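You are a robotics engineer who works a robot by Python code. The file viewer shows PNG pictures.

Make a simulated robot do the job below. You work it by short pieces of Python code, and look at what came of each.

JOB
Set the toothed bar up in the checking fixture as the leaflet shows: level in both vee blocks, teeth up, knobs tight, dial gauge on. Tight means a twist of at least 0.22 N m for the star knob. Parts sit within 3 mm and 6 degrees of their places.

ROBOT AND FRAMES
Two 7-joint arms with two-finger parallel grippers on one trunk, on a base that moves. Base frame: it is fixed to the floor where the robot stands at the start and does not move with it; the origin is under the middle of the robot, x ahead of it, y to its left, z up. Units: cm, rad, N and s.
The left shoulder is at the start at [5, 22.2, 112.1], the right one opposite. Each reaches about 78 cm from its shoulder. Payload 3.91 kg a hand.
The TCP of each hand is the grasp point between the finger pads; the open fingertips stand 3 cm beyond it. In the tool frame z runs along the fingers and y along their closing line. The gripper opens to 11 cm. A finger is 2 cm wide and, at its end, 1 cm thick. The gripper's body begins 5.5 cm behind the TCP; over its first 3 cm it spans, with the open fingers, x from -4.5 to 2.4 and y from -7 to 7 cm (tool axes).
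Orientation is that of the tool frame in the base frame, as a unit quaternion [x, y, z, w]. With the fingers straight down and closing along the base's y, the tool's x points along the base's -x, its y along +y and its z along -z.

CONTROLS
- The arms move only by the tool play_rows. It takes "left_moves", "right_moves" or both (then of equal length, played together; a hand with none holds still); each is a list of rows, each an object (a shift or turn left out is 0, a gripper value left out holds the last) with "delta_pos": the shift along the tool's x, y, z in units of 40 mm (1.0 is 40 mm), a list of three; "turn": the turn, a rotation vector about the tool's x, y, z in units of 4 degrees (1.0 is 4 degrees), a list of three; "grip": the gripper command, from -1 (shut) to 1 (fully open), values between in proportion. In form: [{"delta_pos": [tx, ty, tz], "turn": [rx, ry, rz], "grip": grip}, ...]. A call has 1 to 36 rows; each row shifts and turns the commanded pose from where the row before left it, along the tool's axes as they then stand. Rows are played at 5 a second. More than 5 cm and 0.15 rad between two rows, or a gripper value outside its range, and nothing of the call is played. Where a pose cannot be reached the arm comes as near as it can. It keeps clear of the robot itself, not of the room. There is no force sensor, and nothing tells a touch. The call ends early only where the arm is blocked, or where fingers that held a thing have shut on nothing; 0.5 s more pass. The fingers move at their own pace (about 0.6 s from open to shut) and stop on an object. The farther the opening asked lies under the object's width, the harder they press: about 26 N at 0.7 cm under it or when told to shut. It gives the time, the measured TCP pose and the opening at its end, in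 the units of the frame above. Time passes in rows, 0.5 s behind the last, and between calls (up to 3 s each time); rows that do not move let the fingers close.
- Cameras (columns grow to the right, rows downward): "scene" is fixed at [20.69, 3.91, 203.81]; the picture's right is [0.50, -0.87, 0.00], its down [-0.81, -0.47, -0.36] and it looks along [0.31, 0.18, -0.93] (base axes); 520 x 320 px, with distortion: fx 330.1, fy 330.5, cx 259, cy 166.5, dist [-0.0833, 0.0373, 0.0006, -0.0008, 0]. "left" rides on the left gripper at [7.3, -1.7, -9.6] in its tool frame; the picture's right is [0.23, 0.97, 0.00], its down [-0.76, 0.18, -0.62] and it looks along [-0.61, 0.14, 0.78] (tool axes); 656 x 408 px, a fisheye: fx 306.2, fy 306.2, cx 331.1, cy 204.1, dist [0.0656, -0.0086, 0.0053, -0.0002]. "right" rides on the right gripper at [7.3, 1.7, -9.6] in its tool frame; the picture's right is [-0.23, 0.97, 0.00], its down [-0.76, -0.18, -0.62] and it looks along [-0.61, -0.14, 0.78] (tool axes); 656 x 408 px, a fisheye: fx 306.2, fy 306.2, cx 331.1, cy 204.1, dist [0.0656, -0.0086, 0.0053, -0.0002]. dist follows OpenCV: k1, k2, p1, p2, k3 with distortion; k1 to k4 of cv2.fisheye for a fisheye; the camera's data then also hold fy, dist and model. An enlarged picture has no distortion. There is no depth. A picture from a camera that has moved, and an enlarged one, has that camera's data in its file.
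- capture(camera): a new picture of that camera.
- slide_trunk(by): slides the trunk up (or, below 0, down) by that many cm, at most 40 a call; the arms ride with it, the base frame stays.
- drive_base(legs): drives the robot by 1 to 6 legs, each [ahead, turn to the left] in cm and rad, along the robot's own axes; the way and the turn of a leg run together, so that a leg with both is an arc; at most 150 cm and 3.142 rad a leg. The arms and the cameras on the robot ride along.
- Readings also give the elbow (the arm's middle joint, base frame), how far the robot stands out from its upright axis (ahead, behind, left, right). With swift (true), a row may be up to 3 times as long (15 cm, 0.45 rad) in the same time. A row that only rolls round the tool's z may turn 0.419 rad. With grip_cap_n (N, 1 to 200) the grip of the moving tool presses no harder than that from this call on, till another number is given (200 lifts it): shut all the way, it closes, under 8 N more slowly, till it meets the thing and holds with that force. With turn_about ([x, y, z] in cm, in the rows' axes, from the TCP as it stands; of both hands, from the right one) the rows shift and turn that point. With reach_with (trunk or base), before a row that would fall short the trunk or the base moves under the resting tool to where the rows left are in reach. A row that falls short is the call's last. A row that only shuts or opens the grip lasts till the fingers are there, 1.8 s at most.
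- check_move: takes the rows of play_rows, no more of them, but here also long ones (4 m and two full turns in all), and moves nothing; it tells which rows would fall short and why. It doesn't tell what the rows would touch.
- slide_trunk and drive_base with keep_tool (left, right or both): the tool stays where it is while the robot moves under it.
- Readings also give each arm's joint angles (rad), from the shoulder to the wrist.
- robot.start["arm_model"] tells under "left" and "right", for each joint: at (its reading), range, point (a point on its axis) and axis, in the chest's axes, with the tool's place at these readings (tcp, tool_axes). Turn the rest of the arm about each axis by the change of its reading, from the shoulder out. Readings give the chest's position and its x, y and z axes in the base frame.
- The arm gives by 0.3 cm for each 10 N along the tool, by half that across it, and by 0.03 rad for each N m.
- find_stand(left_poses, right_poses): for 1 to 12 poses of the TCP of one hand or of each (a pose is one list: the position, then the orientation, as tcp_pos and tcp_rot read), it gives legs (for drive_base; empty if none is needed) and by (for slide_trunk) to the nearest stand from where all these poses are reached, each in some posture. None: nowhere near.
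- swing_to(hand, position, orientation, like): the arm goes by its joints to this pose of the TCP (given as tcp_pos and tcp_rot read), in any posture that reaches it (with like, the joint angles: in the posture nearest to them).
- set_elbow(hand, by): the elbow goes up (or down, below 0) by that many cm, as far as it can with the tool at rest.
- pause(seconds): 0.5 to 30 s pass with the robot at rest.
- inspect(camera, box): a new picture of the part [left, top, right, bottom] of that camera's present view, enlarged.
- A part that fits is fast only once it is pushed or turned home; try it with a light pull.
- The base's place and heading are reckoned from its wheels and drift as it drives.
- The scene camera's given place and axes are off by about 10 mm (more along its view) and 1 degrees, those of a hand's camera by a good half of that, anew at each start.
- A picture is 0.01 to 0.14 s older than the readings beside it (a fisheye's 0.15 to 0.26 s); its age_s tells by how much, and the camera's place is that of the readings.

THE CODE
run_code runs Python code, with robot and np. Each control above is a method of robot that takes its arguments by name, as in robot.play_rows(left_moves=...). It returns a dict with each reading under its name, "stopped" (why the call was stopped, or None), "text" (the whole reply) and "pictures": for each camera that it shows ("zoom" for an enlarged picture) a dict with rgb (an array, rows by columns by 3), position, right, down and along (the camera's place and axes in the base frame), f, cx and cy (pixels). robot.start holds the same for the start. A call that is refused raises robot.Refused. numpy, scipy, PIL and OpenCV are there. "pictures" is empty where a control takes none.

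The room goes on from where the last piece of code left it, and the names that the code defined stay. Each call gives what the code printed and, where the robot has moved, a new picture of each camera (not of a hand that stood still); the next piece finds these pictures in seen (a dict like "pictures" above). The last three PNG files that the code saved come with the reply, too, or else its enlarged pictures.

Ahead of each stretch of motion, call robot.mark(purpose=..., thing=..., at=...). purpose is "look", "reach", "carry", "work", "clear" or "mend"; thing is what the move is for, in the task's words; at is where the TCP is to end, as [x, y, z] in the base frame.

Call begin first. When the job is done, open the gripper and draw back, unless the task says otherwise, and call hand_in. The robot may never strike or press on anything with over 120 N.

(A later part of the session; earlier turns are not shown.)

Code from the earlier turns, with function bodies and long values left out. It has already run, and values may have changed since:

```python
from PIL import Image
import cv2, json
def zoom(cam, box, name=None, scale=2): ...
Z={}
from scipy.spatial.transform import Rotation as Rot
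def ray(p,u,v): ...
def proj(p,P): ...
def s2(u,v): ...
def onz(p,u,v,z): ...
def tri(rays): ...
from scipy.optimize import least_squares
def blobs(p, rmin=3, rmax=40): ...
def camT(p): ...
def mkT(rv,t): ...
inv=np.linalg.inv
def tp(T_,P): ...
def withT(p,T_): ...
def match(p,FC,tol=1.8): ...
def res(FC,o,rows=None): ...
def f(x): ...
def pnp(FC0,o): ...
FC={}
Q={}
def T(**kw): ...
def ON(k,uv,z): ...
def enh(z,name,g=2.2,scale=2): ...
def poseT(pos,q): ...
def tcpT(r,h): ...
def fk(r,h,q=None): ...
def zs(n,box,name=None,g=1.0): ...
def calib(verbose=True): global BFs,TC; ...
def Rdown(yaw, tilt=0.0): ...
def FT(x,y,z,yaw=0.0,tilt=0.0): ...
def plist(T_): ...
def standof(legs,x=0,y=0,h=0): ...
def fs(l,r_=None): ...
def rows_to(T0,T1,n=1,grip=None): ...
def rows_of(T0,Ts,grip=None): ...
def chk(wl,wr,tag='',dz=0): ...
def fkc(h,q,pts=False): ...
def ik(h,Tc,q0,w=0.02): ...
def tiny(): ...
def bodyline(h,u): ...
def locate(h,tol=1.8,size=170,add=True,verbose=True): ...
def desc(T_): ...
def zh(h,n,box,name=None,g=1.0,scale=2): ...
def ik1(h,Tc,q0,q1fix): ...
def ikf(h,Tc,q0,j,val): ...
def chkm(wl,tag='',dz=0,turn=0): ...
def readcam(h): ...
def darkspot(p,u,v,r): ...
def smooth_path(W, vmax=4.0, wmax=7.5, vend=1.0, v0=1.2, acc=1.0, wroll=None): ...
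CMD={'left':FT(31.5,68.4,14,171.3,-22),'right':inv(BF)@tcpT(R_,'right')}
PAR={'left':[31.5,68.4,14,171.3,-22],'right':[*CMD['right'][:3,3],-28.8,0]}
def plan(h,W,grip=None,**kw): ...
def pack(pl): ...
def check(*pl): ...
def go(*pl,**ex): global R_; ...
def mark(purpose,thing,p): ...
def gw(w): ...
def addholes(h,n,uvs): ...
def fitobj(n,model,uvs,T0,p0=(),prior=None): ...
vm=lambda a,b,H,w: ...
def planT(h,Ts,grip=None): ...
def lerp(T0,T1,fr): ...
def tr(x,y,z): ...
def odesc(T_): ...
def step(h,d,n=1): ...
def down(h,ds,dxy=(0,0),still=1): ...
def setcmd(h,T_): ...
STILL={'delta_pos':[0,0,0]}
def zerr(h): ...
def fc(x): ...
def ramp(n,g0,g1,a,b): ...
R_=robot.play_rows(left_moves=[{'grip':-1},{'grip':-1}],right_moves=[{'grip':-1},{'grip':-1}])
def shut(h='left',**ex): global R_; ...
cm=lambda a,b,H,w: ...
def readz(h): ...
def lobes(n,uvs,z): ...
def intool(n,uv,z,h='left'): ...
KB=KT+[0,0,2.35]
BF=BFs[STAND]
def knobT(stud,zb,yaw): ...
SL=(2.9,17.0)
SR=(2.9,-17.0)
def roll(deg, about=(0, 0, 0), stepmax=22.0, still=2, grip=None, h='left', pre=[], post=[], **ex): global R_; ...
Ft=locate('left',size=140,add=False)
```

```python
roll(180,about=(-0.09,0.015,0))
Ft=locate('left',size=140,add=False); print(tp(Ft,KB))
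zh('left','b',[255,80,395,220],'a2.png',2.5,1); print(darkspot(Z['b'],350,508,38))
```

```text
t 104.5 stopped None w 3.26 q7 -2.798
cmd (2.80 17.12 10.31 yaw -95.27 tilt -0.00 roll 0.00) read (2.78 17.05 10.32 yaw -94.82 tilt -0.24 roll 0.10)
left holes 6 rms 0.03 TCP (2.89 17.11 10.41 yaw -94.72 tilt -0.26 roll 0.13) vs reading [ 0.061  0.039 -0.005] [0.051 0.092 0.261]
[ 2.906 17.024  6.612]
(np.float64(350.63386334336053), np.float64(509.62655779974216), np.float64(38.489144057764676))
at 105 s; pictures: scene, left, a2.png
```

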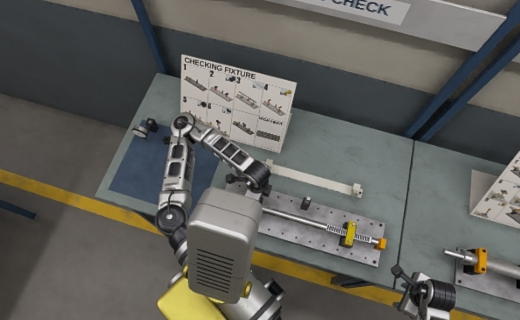

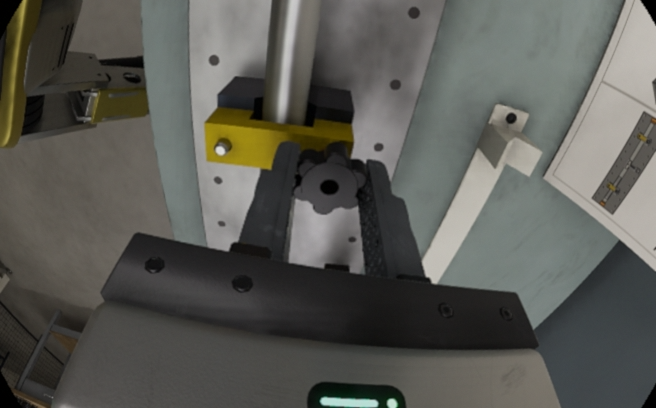

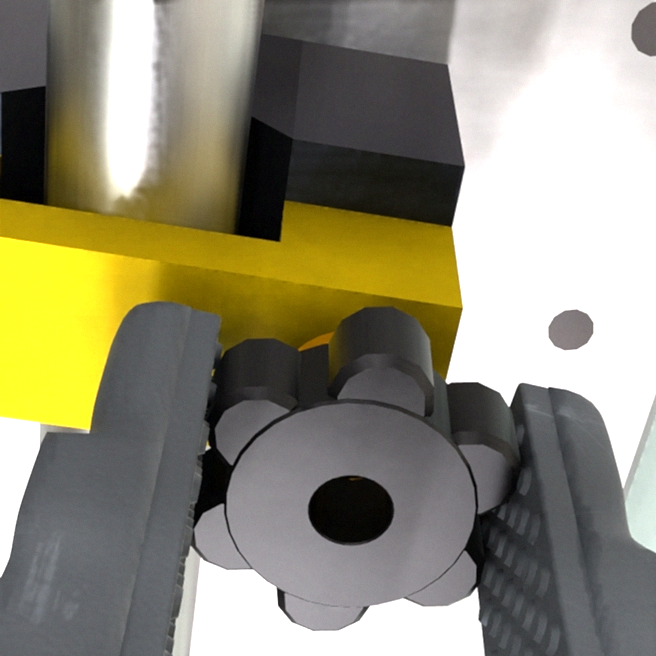

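```python
def twist(seq,about,h='left',still=2,**ex):
    # seq: list of ('grip',g,n) or ('roll',deg,dz,stepmax)
    global R_
    rows=[];T_=CMD[h].copy();tot=0
    for s_ in seq:
        if s_[0]=='grip': rows+=[{'grip':s_[1]}]*s_[2]
        else:
            _,deg,dz,sm=s_; n=int(np.ceil(abs(deg)/sm)); rows+=[{'turn':[0,0,deg/n/4],'delta_pos':[0,0,dz/n/4]}]*n
            T_=T_@tr(*about)@mkT([0,0,np.radians(deg)],[0,0,dz])@tr(*-np.array(about)); tot+=deg
    R_=robot.play_rows(**{h+'_moves':rows+[STILL]*still},turn_about=[float(v) for v in about],**ex)
    print('t',R_['time_s'],'stopped',R_['stopped'],'w',R_[h+'_gripper_width'],'q7',R_[h+'_joint angles'][6])
    if R_['stopped']: print(R_['text'][:500])
    CMD[h]=T_; PAR[h]=[*T_[:3,3],PAR[h][3]-tot,PAR[h][4]]
    print('cmd',desc(CMD[h]),'read',desc(inv(BF)@tcpT(R_,h))); return R_['stopped'] is None
AB=(-0.09,0.015,0)
def look_knob(scale=1):
    Ft=locate('left',size=140,add=False); zh('left','b',[255,90,395,230],'a2.png',2.5,scale); return Ft
if twist([('grip',gw(5),1),('roll',-300,0,23.5)],AB,still=0):
    twist([('grip',-1,1),('roll',300,0.11,22)],AB)
Ft=look_knob()
```

```text
t 108.0 stopped None w 4.97 q7 2.407
cmd (2.88 17.08 10.31 yaw -155.27 tilt -0.00 roll 0.00) read (2.73 17.18 10.35 yaw -154.80 tilt -0.19 roll -0.18)
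t 112.4 stopped None w 3.28 q7 -2.8
cmd (2.80 17.12 10.20 yaw -95.27 tilt -0.00 roll 0.00) read (2.77 17.00 10.16 yaw -95.07 tilt -0.40 roll 0.11)
left holes 6 rms 0.05 TCP (2.88 17.09 10.16 yaw -95.11 tilt -0.40 roll 0.21) vs reading [0.223 0.135 0.031] [ 0.036 -0.063  0.062]
at 112 s; pictures: scene, a2.png
```

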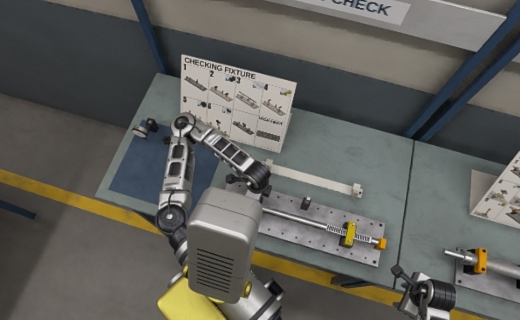

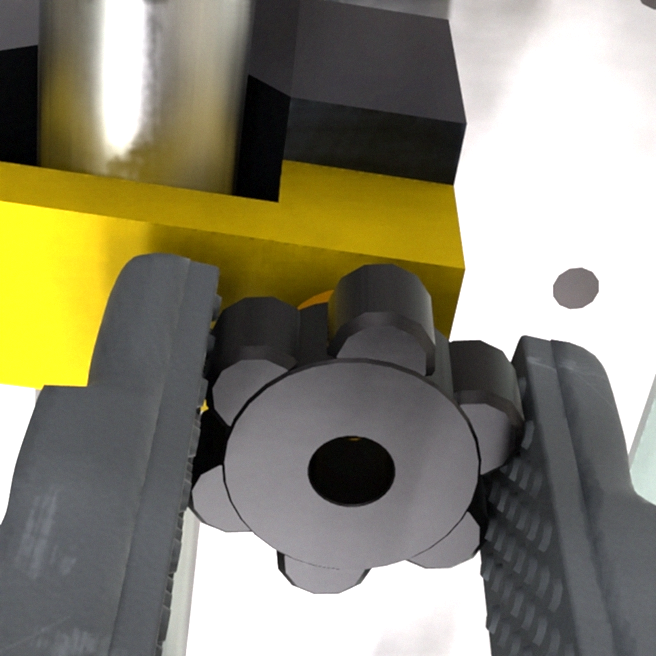

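```python
def knob_h(stud,u=351,v=471):
    u,v,r=darkspot(Z['b'],u,v,39); X,e=tri([ray(Q['b'],u,v),(np.array([*stud,0.]),np.array([0,0,1.]))]); print('hole',round(u,1),round(v,1),round(r,1),'knob bottom z %.3f'%(X[2]-2.35),e); return X[2]-2.35
zb=knob_h(SL)
if zb>6.44:
    if twist([('grip',gw(5),1),('roll',-300,0,23.5)],AB,still=0):
        twist([('grip',-1,1),('roll',300,0.11,22)],AB)
    Ft=look_knob(); knob_h(SL)
```

```text
hole 351.2 470.7 39.2 knob bottom z 6.525 [0.0, 0.0]
t 115.9 stopped None w 4.98 q7 2.409
cmd (2.88 17.08 10.20 yaw -155.27 tilt -0.00 roll 0.00) read (2.79 17.02 10.13 yaw -155.05 tilt -0.15 roll -0.43)
t 120.3 stopped None w 3.29 q7 -2.803
cmd (2.80 17.12 10.09 yaw -95.27 tilt -0.00 roll 0.00) read (2.79 17.08 10.03 yaw -95.23 tilt -0.32 roll 0.03)
left holes 6 rms 0.08 TCP (2.87 17.08 10.02 yaw -95.12 tilt -0.49 roll 0.16) vs reading [0.163 0.09  0.047] [-0.049 -0.039  0.309]
hole 351.2 472.3 39.3 knob bottom z 6.425 [0.0, 0.0]
at 120 s; pictures: scene, a2.png
```

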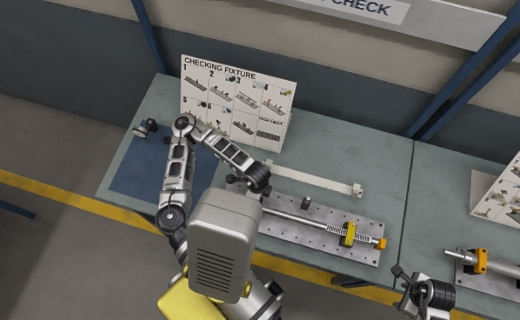

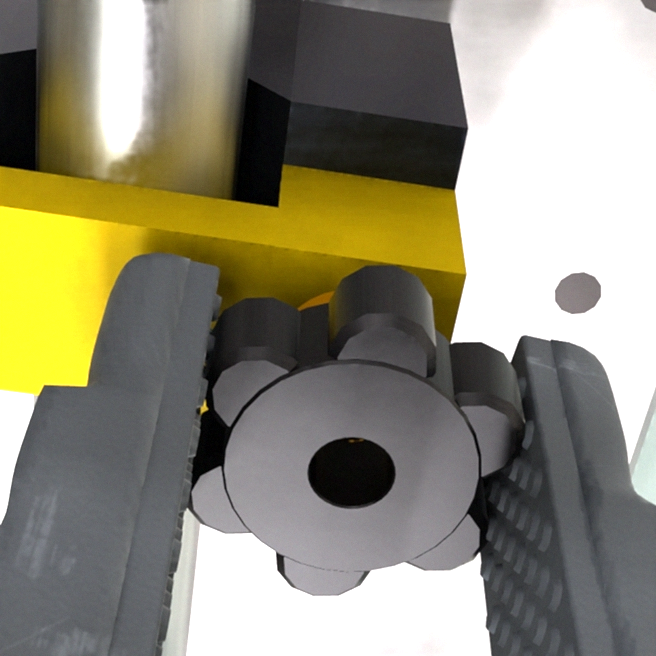

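```python
def finish(about,first,total,stepd=45):
    done=first; ok=twist([('grip',-1,1),('roll',first,first*0.125/360,22)],about,still=0)
    while ok and R_['left_gripper_width']<3.36 and done<total-1:
        d=min(stepd,total-done); ok=twist([('roll',d,d*0.125/360,15)],about,still=0); done+=d
    return done
if twist([('grip',gw(5),1),('roll',-300,0,23.5)],AB,still=0):
    print(finish(AB,45,300))
Ft=look_knob(2); knob_h(SL)
```

```text
t 123.8 stopped None w 4.99 q7 2.409
cmd (2.88 17.08 10.09 yaw -155.27 tilt -0.00 roll 0.00) read (2.82 17.09 9.99 yaw -154.79 tilt 0.03 roll -0.25)
t 125.9 stopped None w 3.27 q7 1.627
cmd (2.90 17.01 10.07 yaw 159.73 tilt -0.00 roll 0.00) read (2.81 17.06 9.99 yaw 159.84 tilt 0.13 roll -0.22)
t 127.1 stopped None w 3.27 q7 0.843
cmd (2.86 16.95 10.06 yaw 114.73 tilt -0.00 roll 0.00) read (2.81 17.03 9.74 yaw 114.76 tilt 0.15 roll -0.31)
t 128.1 stopped None w 3.27 q7 0.065
cmd (2.79 16.94 10.04 yaw 69.73 tilt -0.00 roll 0.00) read (2.80 17.02 9.72 yaw 69.69 tilt 0.57 roll -0.05)
t 129.0 stopped None w 3.27 q7 -0.716
cmd (2.73 16.98 10.03 yaw 24.73 tilt -0.00 roll 0.00) read (2.78 17.04 9.71 yaw 24.84 tilt 0.12 roll 0.32)
t 130.1 stopped None w 3.27 q7 -1.497
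cmd (2.72 17.04 10.01 yaw -20.27 tilt -0.00 roll 0.00) read (2.78 17.06 9.69 yaw -20.04 tilt 0.10 roll 0.35)
t 131.0 stopped None w 3.27 q7 -2.278
cmd (2.76 17.10 10.00 yaw -65.27 tilt -0.00 roll 0.00) read (2.78 17.04 9.94 yaw -64.98 tilt -0.10 roll 0.21)
t 131.7 stopped None w 3.27 q7 -2.801
cmd (2.80 17.12 9.99 yaw -95.27 tilt -0.00 roll 0.00) read (2.80 17.04 9.93 yaw -94.90 tilt -0.15 roll 0.17)
300
left holes 6 rms 0.03 TCP (2.87 17.11 9.88 yaw -92.87 tilt -0.27 roll 0.26) vs reading [0.137 0.027 0.021] [-0.09  -0.01   2.154]
hole 350.8 476.2 39.1 knob bottom z 6.324 [0.0, 0.0]
at 132 s; pictures: scene, a2.png
```

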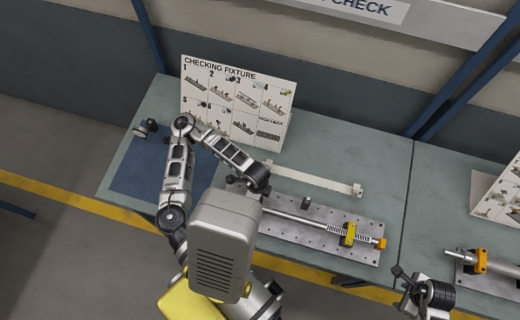

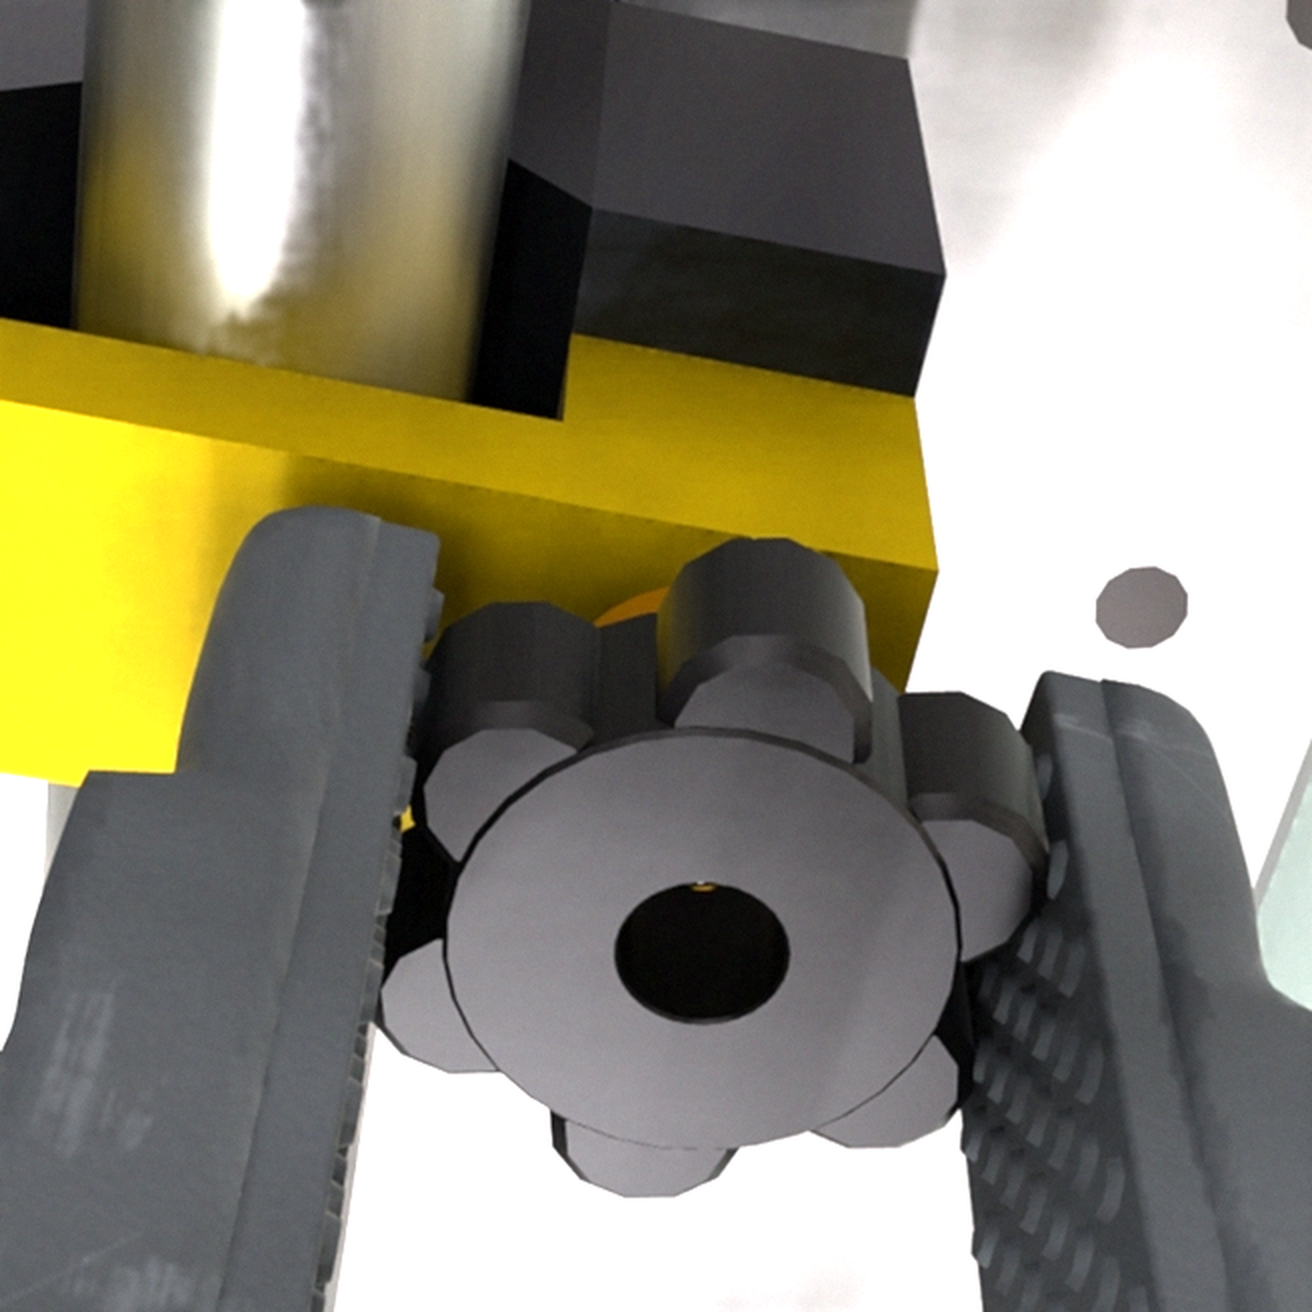

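```python
if twist([('grip',gw(5),1),('roll',-240,0,22)],AB,still=0):
    dn=finish(AB,45,240); print(dn)
Ft=look_knob(2); knob_h(SL)
```

```text
t 134.8 stopped None w 4.99 q7 1.37
cmd (2.89 16.99 9.99 yaw 144.73 tilt -0.00 roll 0.00) read (2.70 16.87 9.75 yaw 144.96 tilt 0.27 roll -0.18)
t 137.0 stopped None w 3.28 q7 0.588
cmd (2.84 16.94 9.97 yaw 99.73 tilt -0.00 roll 0.00) read (2.74 16.89 9.73 yaw 99.93 tilt 0.54 roll -0.20)
t 138.0 stopped None w 3.28 q7 -0.183
cmd (2.77 16.94 9.95 yaw 54.73 tilt -0.00 roll 0.00) read (2.71 16.90 9.71 yaw 55.33 tilt 0.48 roll 0.09)
t 139.0 stopped None w 3.28 q7 -0.969
cmd (2.72 17.00 9.94 yaw 9.73 tilt -0.00 roll 0.00) read (2.70 17.12 9.68 yaw 10.40 tilt 0.30 roll 0.29)
t 140.0 stopped None w 3.28 q7 -1.752
cmd (2.73 17.07 9.92 yaw -35.27 tilt -0.00 roll 0.00) read (2.70 17.15 9.67 yaw -34.93 tilt -0.04 roll 0.23)
t 141.1 stopped None w 3.29 q7 -2.532
cmd (2.78 17.11 9.91 yaw -80.27 tilt -0.00 roll 0.00) read (2.73 17.16 9.65 yaw -79.66 tilt -0.44 roll 0.26)
t 141.7 stopped None w 3.41 q7 -2.791
cmd (2.80 17.12 9.90 yaw -95.27 tilt -0.00 roll 0.00) read (2.78 17.08 9.66 yaw -94.41 tilt -0.31 roll 0.19)
240
left holes 6 rms 0.04 TCP (2.87 17.14 9.68 yaw -93.42 tilt -0.45 roll 0.12) vs reading [0.144 0.077 0.094] [-0.105  0.052  1.159]
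hole 350.4 485.6 39.4 knob bottom z 6.249 [0.0, 0.0]
at 142 s; pictures: scene, a2.png
```

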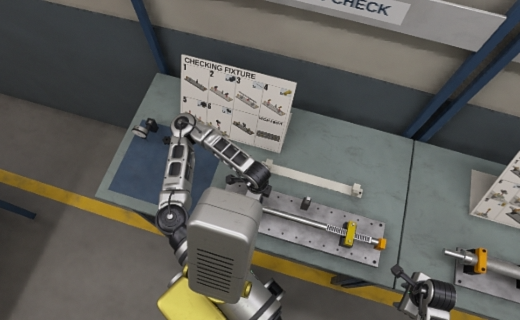

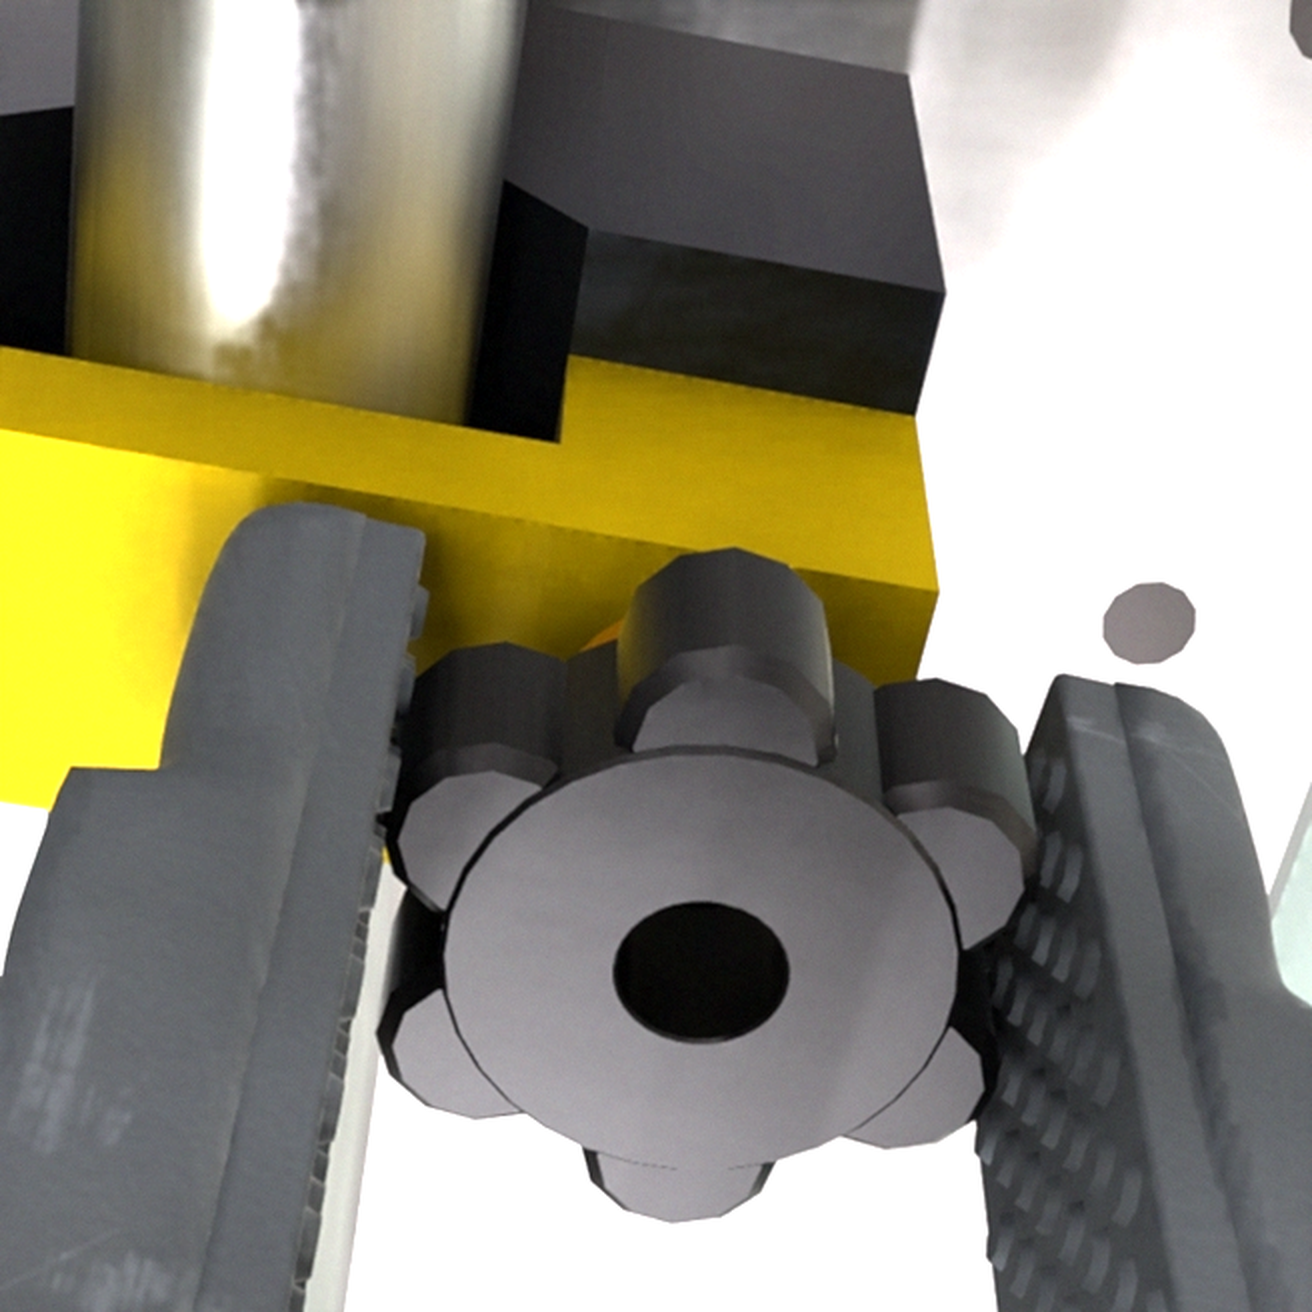

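```python
def yawof(T_): return Rot.from_matrix(T_[:3,:3]@np.diag([-1,1,-1.])).as_euler('ZYX',degrees=True)[0]
twist([('grip',-1,1),('roll',8,0,4)],AB,still=2,grip_cap_n=19)
Fa=locate('left',size=140,add=False); zh('left','b',[255,90,395,230],'a1.png',2.5,1); qa=R_['left_joint angles']
twist([('grip',gw(5.5),1)],AB,still=1)
Fb=locate('left',size=140,add=False); zh('left','b2',[255,90,395,230],'a2.png',2.5,1)
print('spring-back deg',yawof(Fa)-yawof(Fb),'Nm',np.radians(yawof(Fa)-yawof(Fb))/0.03,qa,R_['left_joint angles'])
```

```text
t 142.8 stopped None w 3.5 q7 -2.936
cmd (2.82 17.12 9.90 yaw -103.27 tilt -0.00 roll 0.00) read (2.79 17.08 9.66 yaw -102.69 tilt -0.24 roll 0.08)
left holes 5 rms 0.08 TCP (2.91 17.15 9.66 yaw -102.57 tilt -0.32 roll -0.06) vs reading [0.239 0.131 0.122] [-0.1    0.104  0.113]
t 143.6 stopped None w 5.52 q7 -2.941
cmd (2.82 17.12 9.90 yaw -103.27 tilt -0.00 roll 0.00) read (2.67 17.06 9.57 yaw -103.18 tilt -0.33 roll -0.16)
left holes 4 rms 0.05 TCP (2.79 17.11 9.65 yaw -103.24 tilt -0.39 roll -0.05) vs reading [ 0.176 -0.07   0.049] [-0.095 -0.004  0.057]
spring-back deg 0.6715433218437141 Nm 0.3906880678650923 [1.527, 0.827, -1.333, 2.314, -1.452, 1.747, -2.936] [1.525, 0.826, -1.333, 2.316, -1.452, 1.747, -2.941]
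at 144 s; pictures: scene, left, a1.png, a2.png
```

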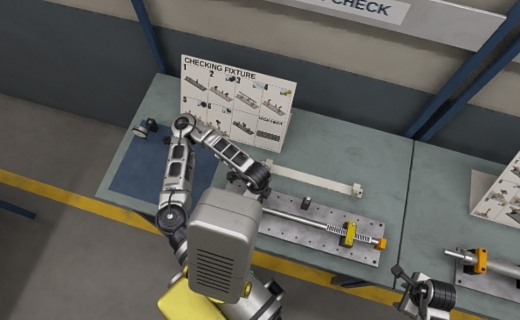

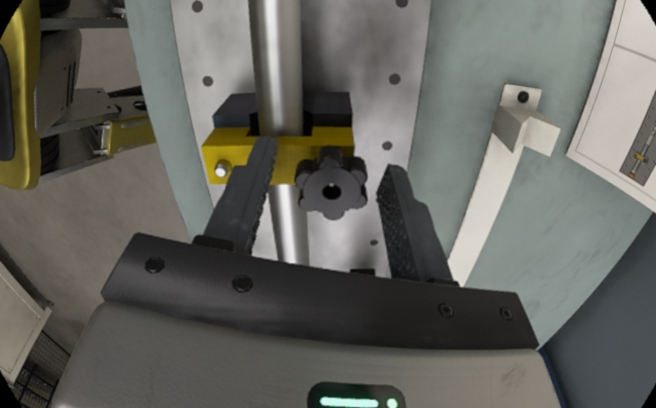

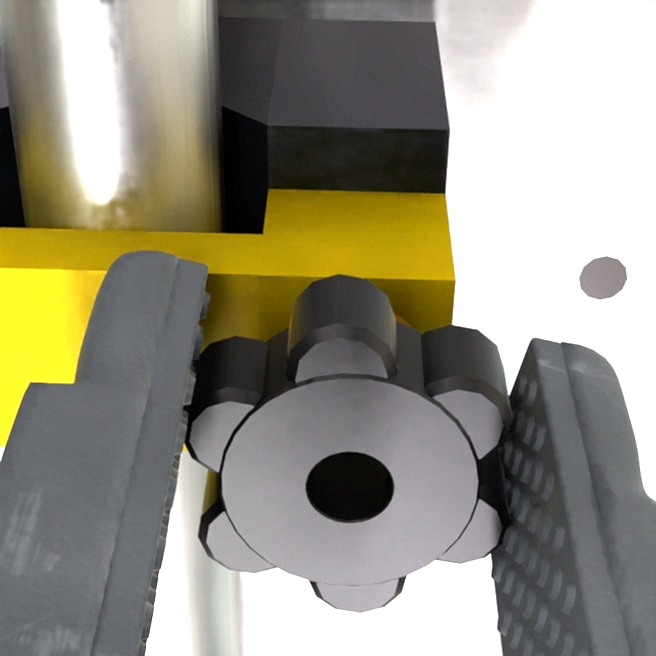

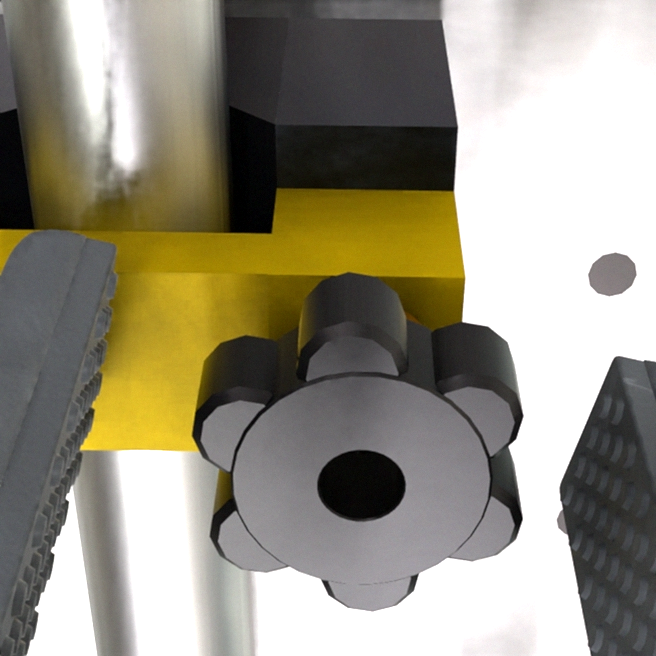

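```python
rim=[('lg',(540,470)),('lg',(600,501)),('lg',(700,511)),('lg',(800,503)),('lg',(905,460)),('gauge',(268,330)),('gauge',(380,347)),('gauge',(440,385)),('gauge',(474,418)),('lP',(945,1050)),('lP',(1000,1088)),('lP',(1050,1098))]
def onx(n,uv,X):
    o,d=ray(Q[n],*s2(*uv)); return o+d*(X-o[0])/d[0]
s=least_squares(lambda x:[np.linalg.norm(onx(n,uv,x[0])[1:]-x[1:3])-x[3] for n,uv in rim],[15,66,8.1,2.8]); print(s.x,s.fun)
th=np.linspace(0,2*np.pi,72)
DP=np.r_[np.stack([0*th+s.x[0],s.x[1]+s.x[3]*np.cos(th),s.x[2]+s.x[3]*np.sin(th)],1),np.stack([0*th+13.4,65.97+2.95*np.cos(th),8.08+2.95*np.sin(th)],1)]
for yaw in (45.3,105.3,165.3,225.3,345.3):
    P=tp(inv(FT(16.76,58.43,1.7,yaw)),DP); P=P[P[:,2]<-5.3]
    d=np.maximum(np.maximum(-4.5-P[:,0],P[:,0]-2.4),abs(P[:,1])-7); print(yaw,d.min(),P[d.argmin()])
im=Z['lg']['rgb'].copy()
for u,v in proj(Q['lg'],DP): cv2.circle(im,(int(round(u)),int(round(v))),1,(255,0,0),-1)
Image.fromarray(im).save('a1.png')
zs('hand',[225,160,305,225],'a2.png')
```

```text
[14.842 65.841  8.242  2.668] [ 0.018  0.041  0.027  0.018  0.031 -0.021  0.054 -0.134 -0.031  0.038  0.042 -0.082]
45.3 -2.2990349356994066 [-2.024  4.701 -6.66 ]
105.3 0.5829167350946634 [-5.083  0.598 -6.66 ]
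165.3 -1.4406063991197398 [-3.059 -4.103 -6.66 ]
225.3 -1.3811011128472792 [ 0.901 -5.619 -6.51 ]
345.3 0.659393600880263 [ 3.059  4.103 -6.66 ]
at 144 s; pictures: a1.png, a2.png
```

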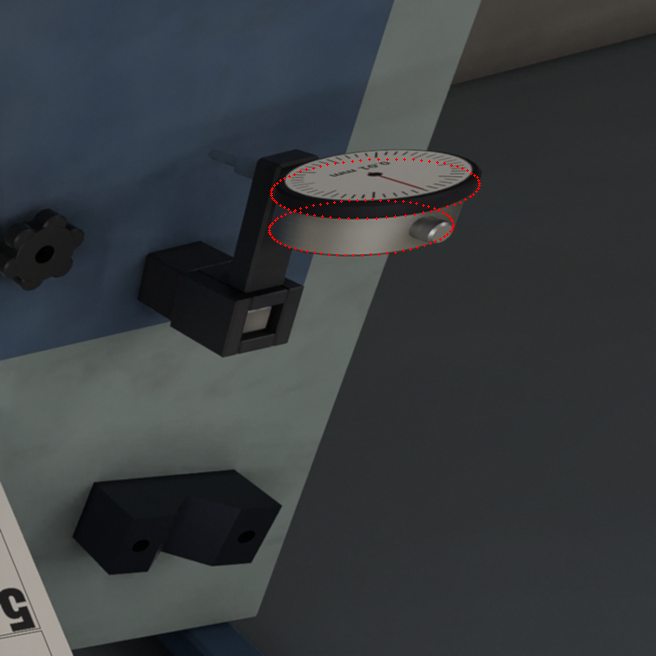

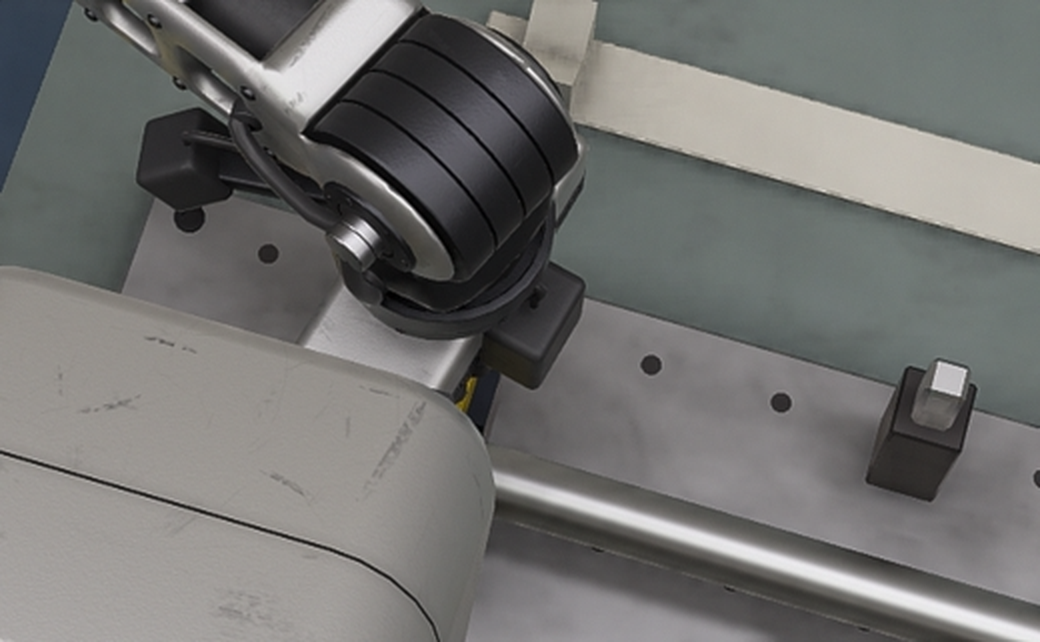

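```python
for z in (16,17,18,19,20,21): print(z,[tp(inv(Fb),ON('hand',uv,z)) for uv in [(585,279),(550,363),(536,390),(580,312)]])
setcmd('left',Fb); PAR['left'][4]=0
pL=plan('left',[(3.2,17.6,14,-98),(12,34,14.5,0),(16.5,52,10.5,92),(16.9,57.4,5.6,105.3)],vend=0.8,acc=0.9,wmax=8.2)
pL['rows']+=[STILL]*2
print(np.round(pL['P'][:6],1))
if check(pL):
    mark('reach','star knob',[16.76,58.43,1.6]); go(pL,grip_cap_n=200)
    print(desc(readcam('left')))
    zh('left','a',[265,50,405,190],'a1.png',2.5,2)
    zs('hg',[118,100,188,160],'a2.png',1.5)
```

```text
16 [array([-4.101,  2.411, -6.377]), array([-4.511, -0.635, -6.377]), array([-4.565, -1.645, -6.376]), array([-4.508,  1.349, -6.379])]
17 [array([-4.215,  2.098, -7.377]), array([-4.622, -0.917, -7.377]), array([-4.675, -1.917, -7.377]), array([-4.618,  1.047, -7.379])]
18 [array([-4.33 ,  1.785, -8.378]), array([-4.732, -1.2  , -8.378]), array([-4.785, -2.19 , -8.377]), array([-4.729,  0.745, -8.38 ])]
19 [array([-4.445,  1.472, -9.378]), array([-4.843, -1.482, -9.378]), array([-4.895, -2.462, -9.378]), array([-4.84 ,  0.442, -9.38 ])]
20 [array([ -4.559,   1.159, -10.379]), array([ -4.953,  -1.765, -10.379]), array([ -5.005,  -2.734, -10.378]), array([ -4.95 ,   0.14 , -10.381])]
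21 [array([ -4.674,   0.847, -11.379]), array([ -5.064,  -2.047, -11.379]), array([ -5.115,  -3.007, -11.379]), array([ -5.061,  -0.162, -11.381])]
left (2.79 17.11 9.65 yaw -103.24 tilt -0.39 roll -0.05) -103.24351332664791
[[   2.9   17.2   10.8 -102.1    0. ]
 [   3.    17.4   12.7 -100.5    0. ]
 [   3.4   17.8   14.   -95.8    0. ]
 [   4.    18.7   14.2  -88.7    0. ]
 [   4.8   19.9   14.2  -80.6    0. ]
 [   5.6   21.2   14.3  -72.4    0. ]]
33 rows: every row is in reach
t 150.3 stopped: None trunk [-36.2, 12.0]
left cmd (16.90 57.40 5.60 yaw 105.30 tilt -0.00 roll 0.00) read (16.63 57.54 5.45 yaw 105.79 tilt -0.17 roll 0.30) w 5.52 q [1.525, 1.969, -1.527, 1.81, -1.546, 1.569, -0.955]
(16.59 57.44 5.37 yaw 105.57 tilt -0.34 roll 0.21)
at 150 s; pictures: scene, left, a1.png, a2.png
```

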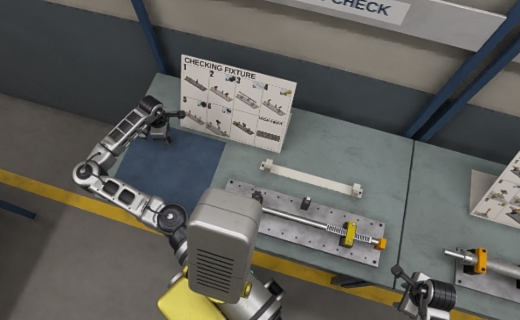

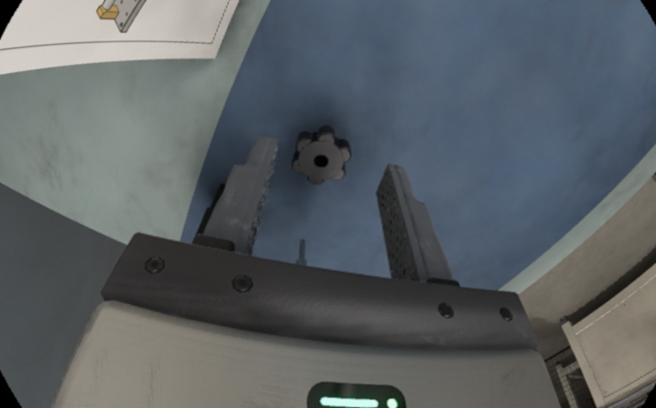

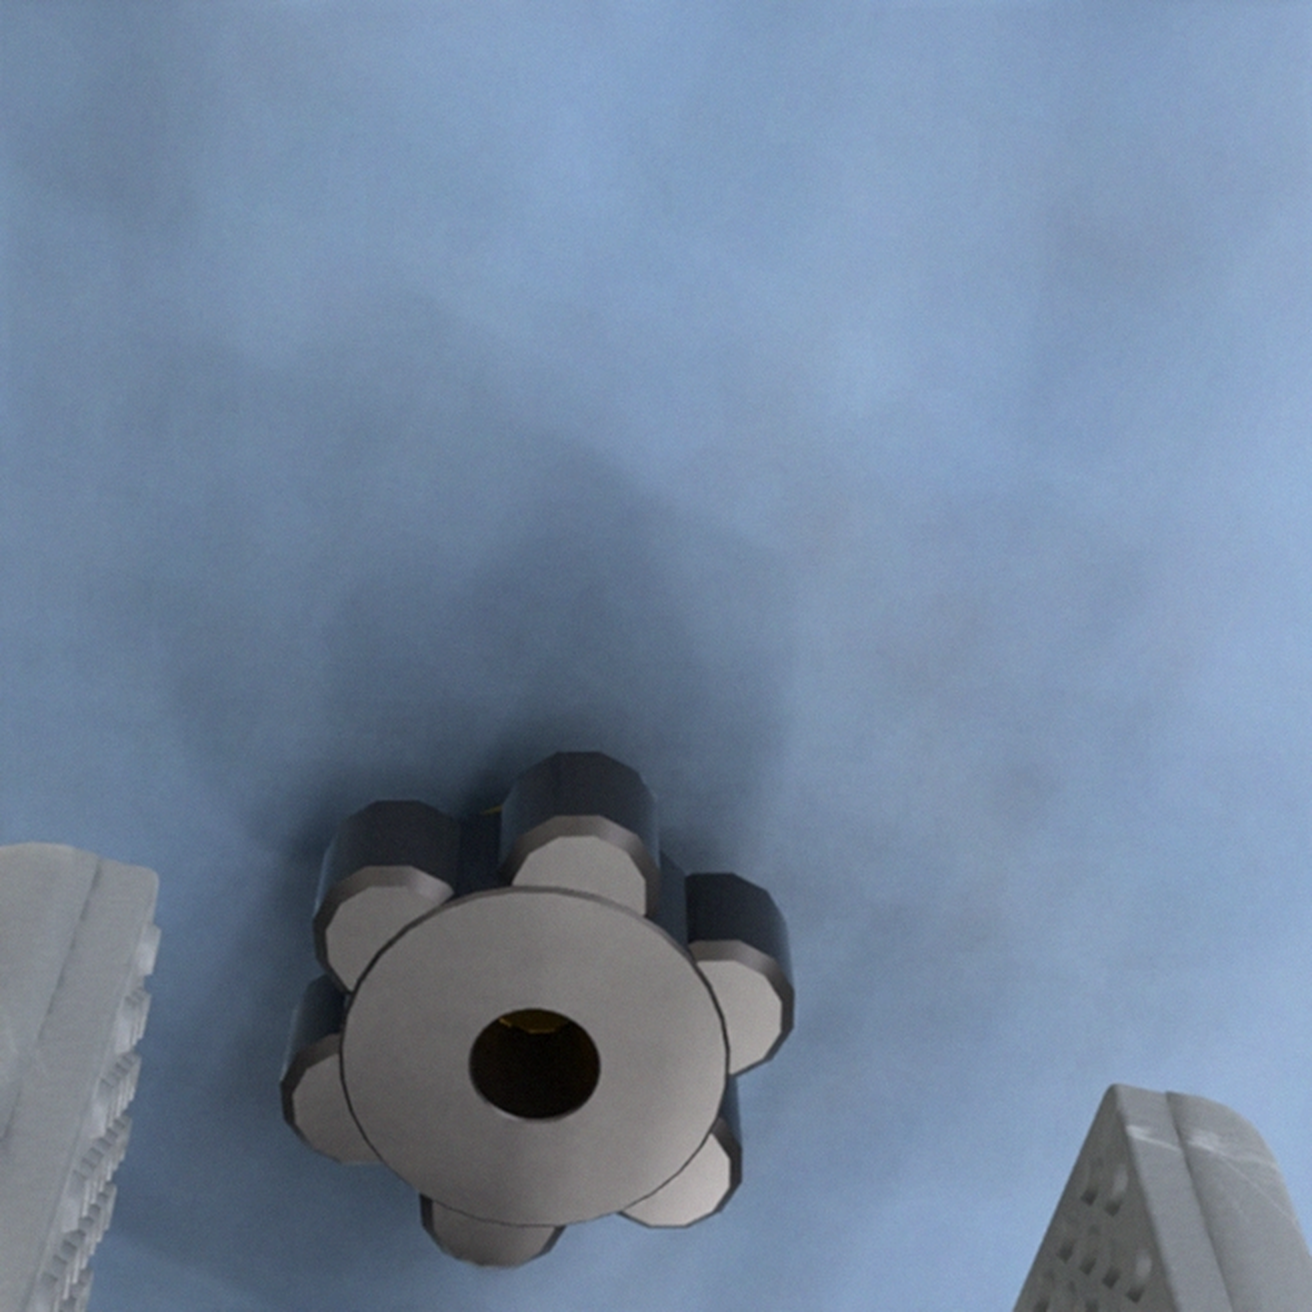

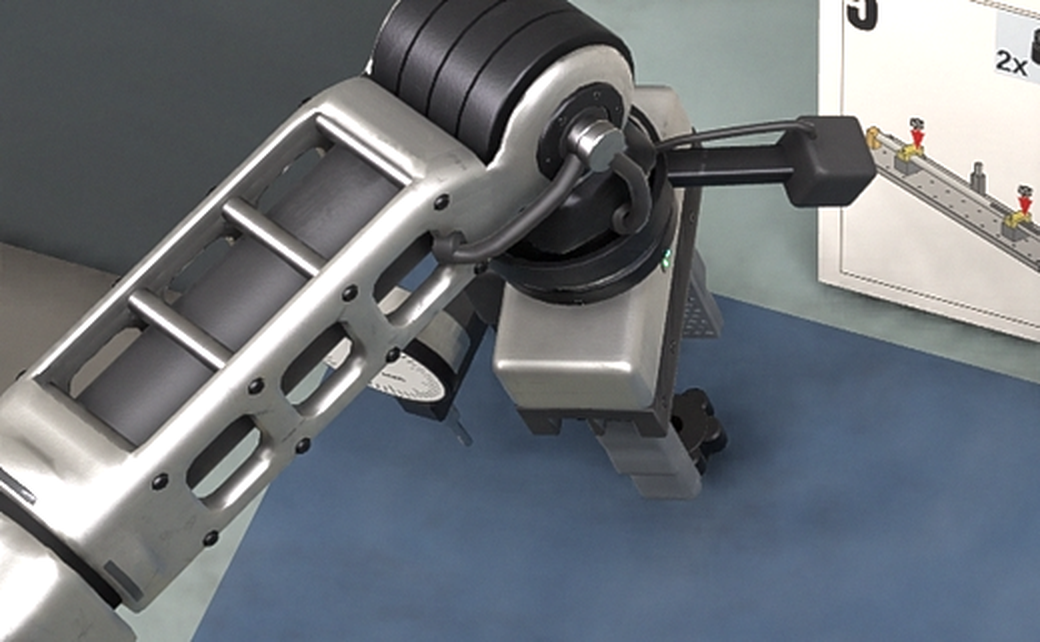

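```python
Ft=readcam('left'); Q['a']=withT(Z['a'],FC['left'])
kc=ON('a',(535,1065),0.18); kl=lobes('a',[(582,887),(722,1013),(672,1168),(492,1208),(355,1100),(388,935)],0.08); print(kc,kl,tp(inv(Ft),kc))
setcmd('left',Ft); yB=kl[2]+120
xd=-np.array([np.cos(np.radians(yB)),np.sin(np.radians(yB))]); p1=kc[:2]+0.15*xd; p0=kc[:2]+0.4*xd
pL=plan('left',[(*p0,3.6,yB,0.4),(*p1,1.6,yB,0.4)],vend=0.5,v0=0.7,acc=0.4); pL['rows']+=[STILL]*2
go(pL); Ft=readcam('left'); print(desc(Ft))
zh('left','a',[255,110,395,250],'a1.png',2.5,1)
u,v,r=darkspot(Z['a'],347,366,39); print(u,v,r,tp(inv(Ft),onz(Q['a'],u,v,0.18)))
zs('hg',[118,100,188,160],'a2.png',1.5)
```

```text
[16.573 58.458  0.18 ] (array([16.58 , 58.444]), np.float64(1.3062551286783535), np.float64(-15.11211584814788)) [-1.014 -0.271  5.184]
left (16.59 57.44 5.37 yaw 105.57 tilt -0.34 roll 0.21) 105.57360209718804
t 151.8 stopped: None trunk [-36.2, 12.0]
left cmd (16.61 58.31 1.60 yaw 104.89 tilt 0.40 roll 0.00) read (16.59 58.29 1.77 yaw 104.92 tilt 0.68 roll -0.26) w 5.52 q [1.511, 1.967, -1.641, 1.792, -1.59, 1.45, -0.983]
(16.73 58.29 1.73 yaw 104.72 tilt 0.70 roll -0.23)
346.3967428183669 371.0705722687175 37.51330439748728 [-0.244  0.013  1.554]
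at 152 s; pictures: scene, left, a1.png, a2.png
```

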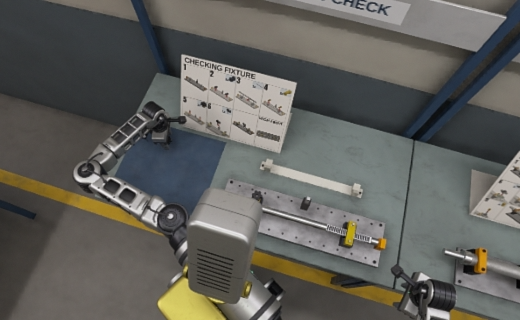

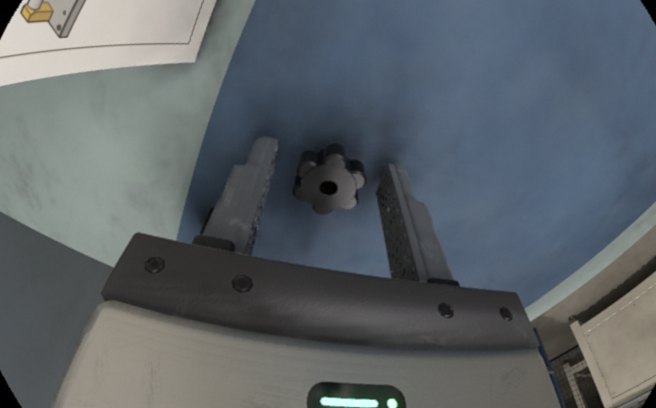

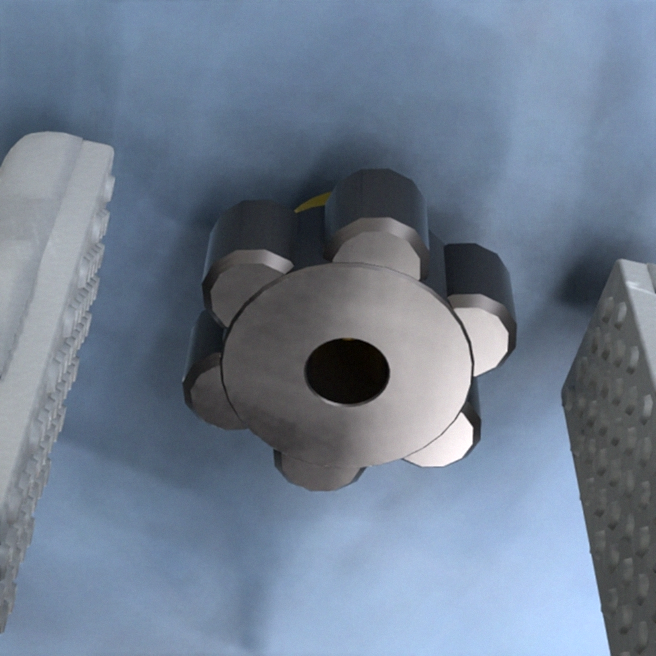

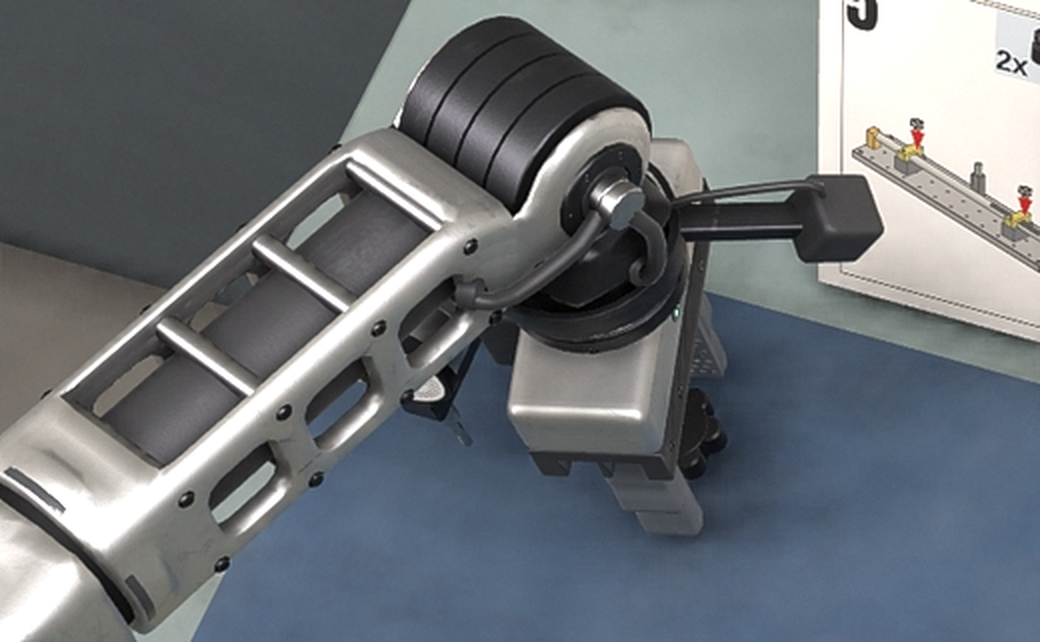

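```python
w=shut()
setcmd('left',tr(0.1,-0.03,0)@Ft)
pL=plan('left',[(17.3,56.3,6,105),(17,42,14,130),(13,15,16.5,185),(5,-11,15.8,236),(2.9,-17,12.5,250)],vend=0.6,acc=0.8,v0=0.8,wmax=8.2); pL['rows']+=[STILL]*2
if 2.9<w<3.45 and check(pL):
    mark('carry','star knob',[2.9,-17,10.6]); go(pL)
    Ft=locate('left',size=140)
    zh('left','b',[255,80,395,220],'a2.png',2.5,1); print(darkspot(Z['b'],347,512,38))
```

```text
width 3.23 None
left (16.83 58.26 1.73 yaw 104.72 tilt 0.70 roll -0.23) 104.715192912138
29 rows: every row is in reach
t 158.7 stopped: None trunk [-36.2, 12.0]
left cmd (2.90 -17.00 12.50 yaw -110.00 tilt -0.00 roll 0.00) read (3.02 -16.94 12.55 yaw -109.90 tilt 0.08 roll -0.08) w 3.23 q [1.756, -0.396, -1.587, 0.644, -1.396, 1.655, 2.77]
left holes 5 rms 0.05 TCP (3.09 -16.94 12.55 yaw -109.99 tilt -0.01 roll -0.09) vs reading [ 0.126 -0.113  0.093] [-0.13   0.018 -0.005]
(np.float64(346.3294197335742), np.float64(510.97945360126437), np.float64(37.54723006971365))
at 159 s; pictures: scene, left, a2.png
```

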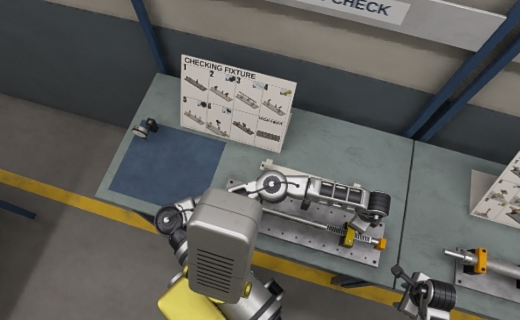

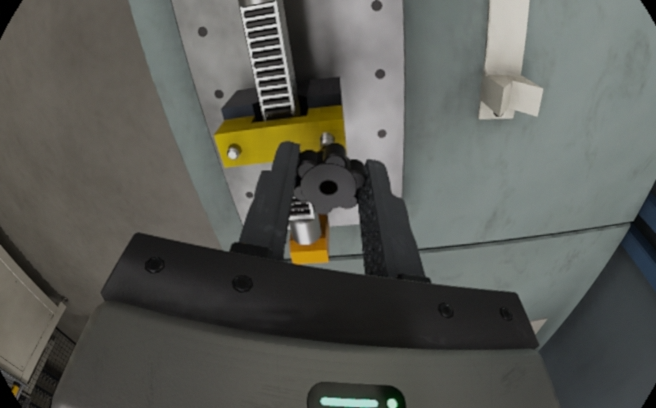

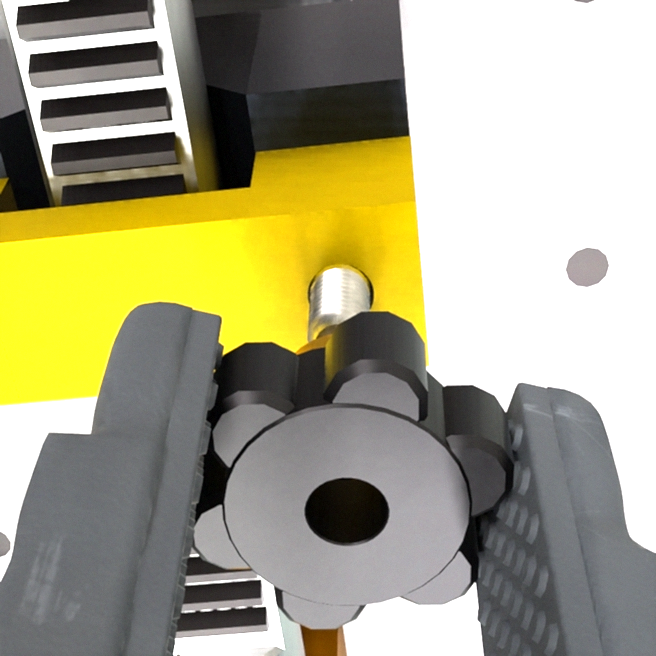

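```python
KT=intool('b',(346.5,511.5),1.62); KB=KT+[0.025,0,2.35]; print(KT,tp(Ft,KB),onz(Q['b'],341,295,6.28))
setcmd('left',Ft)
y0=PAR['left'][3]
Ts=[knobT(SR,7.75,y0),knobT(SR,6.55,y0)]+[knobT(SR,6.55,y0-a) for a in range(40,321,40)]+[knobT(SR,6.3,y0-a) for a in range(280,19,-40)]
check(planT('left',Ts))
check(planT('left',[tr(-0.3,-0.3,0)@t for t in Ts])); tiny()
```

```text
[-0.275  0.018  1.62 ] [  3.015 -17.174   8.579] [  2.921 -16.968   6.28 ]
left (3.09 -16.94 12.55 yaw -109.99 tilt -0.01 roll -0.09) 250.01422655493238
17 rows: every row is in reach
17 rows: left hand would fall short: row 6, 14 (row 6: joint 2 at its end (1 is at the shoulder); short by 0.3 cm and 0.209 rad; another posture of the arm reaches the last pose; with reach_with the robot looks for a place from which the rows are in reach)
at 159 s; pictures: scene, t.png
```

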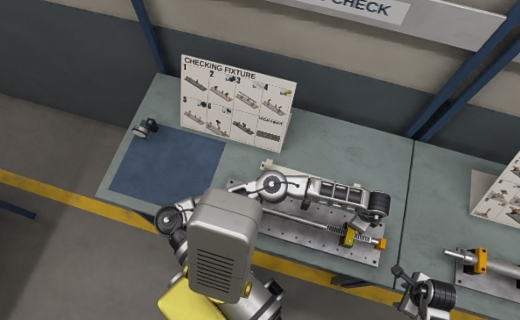

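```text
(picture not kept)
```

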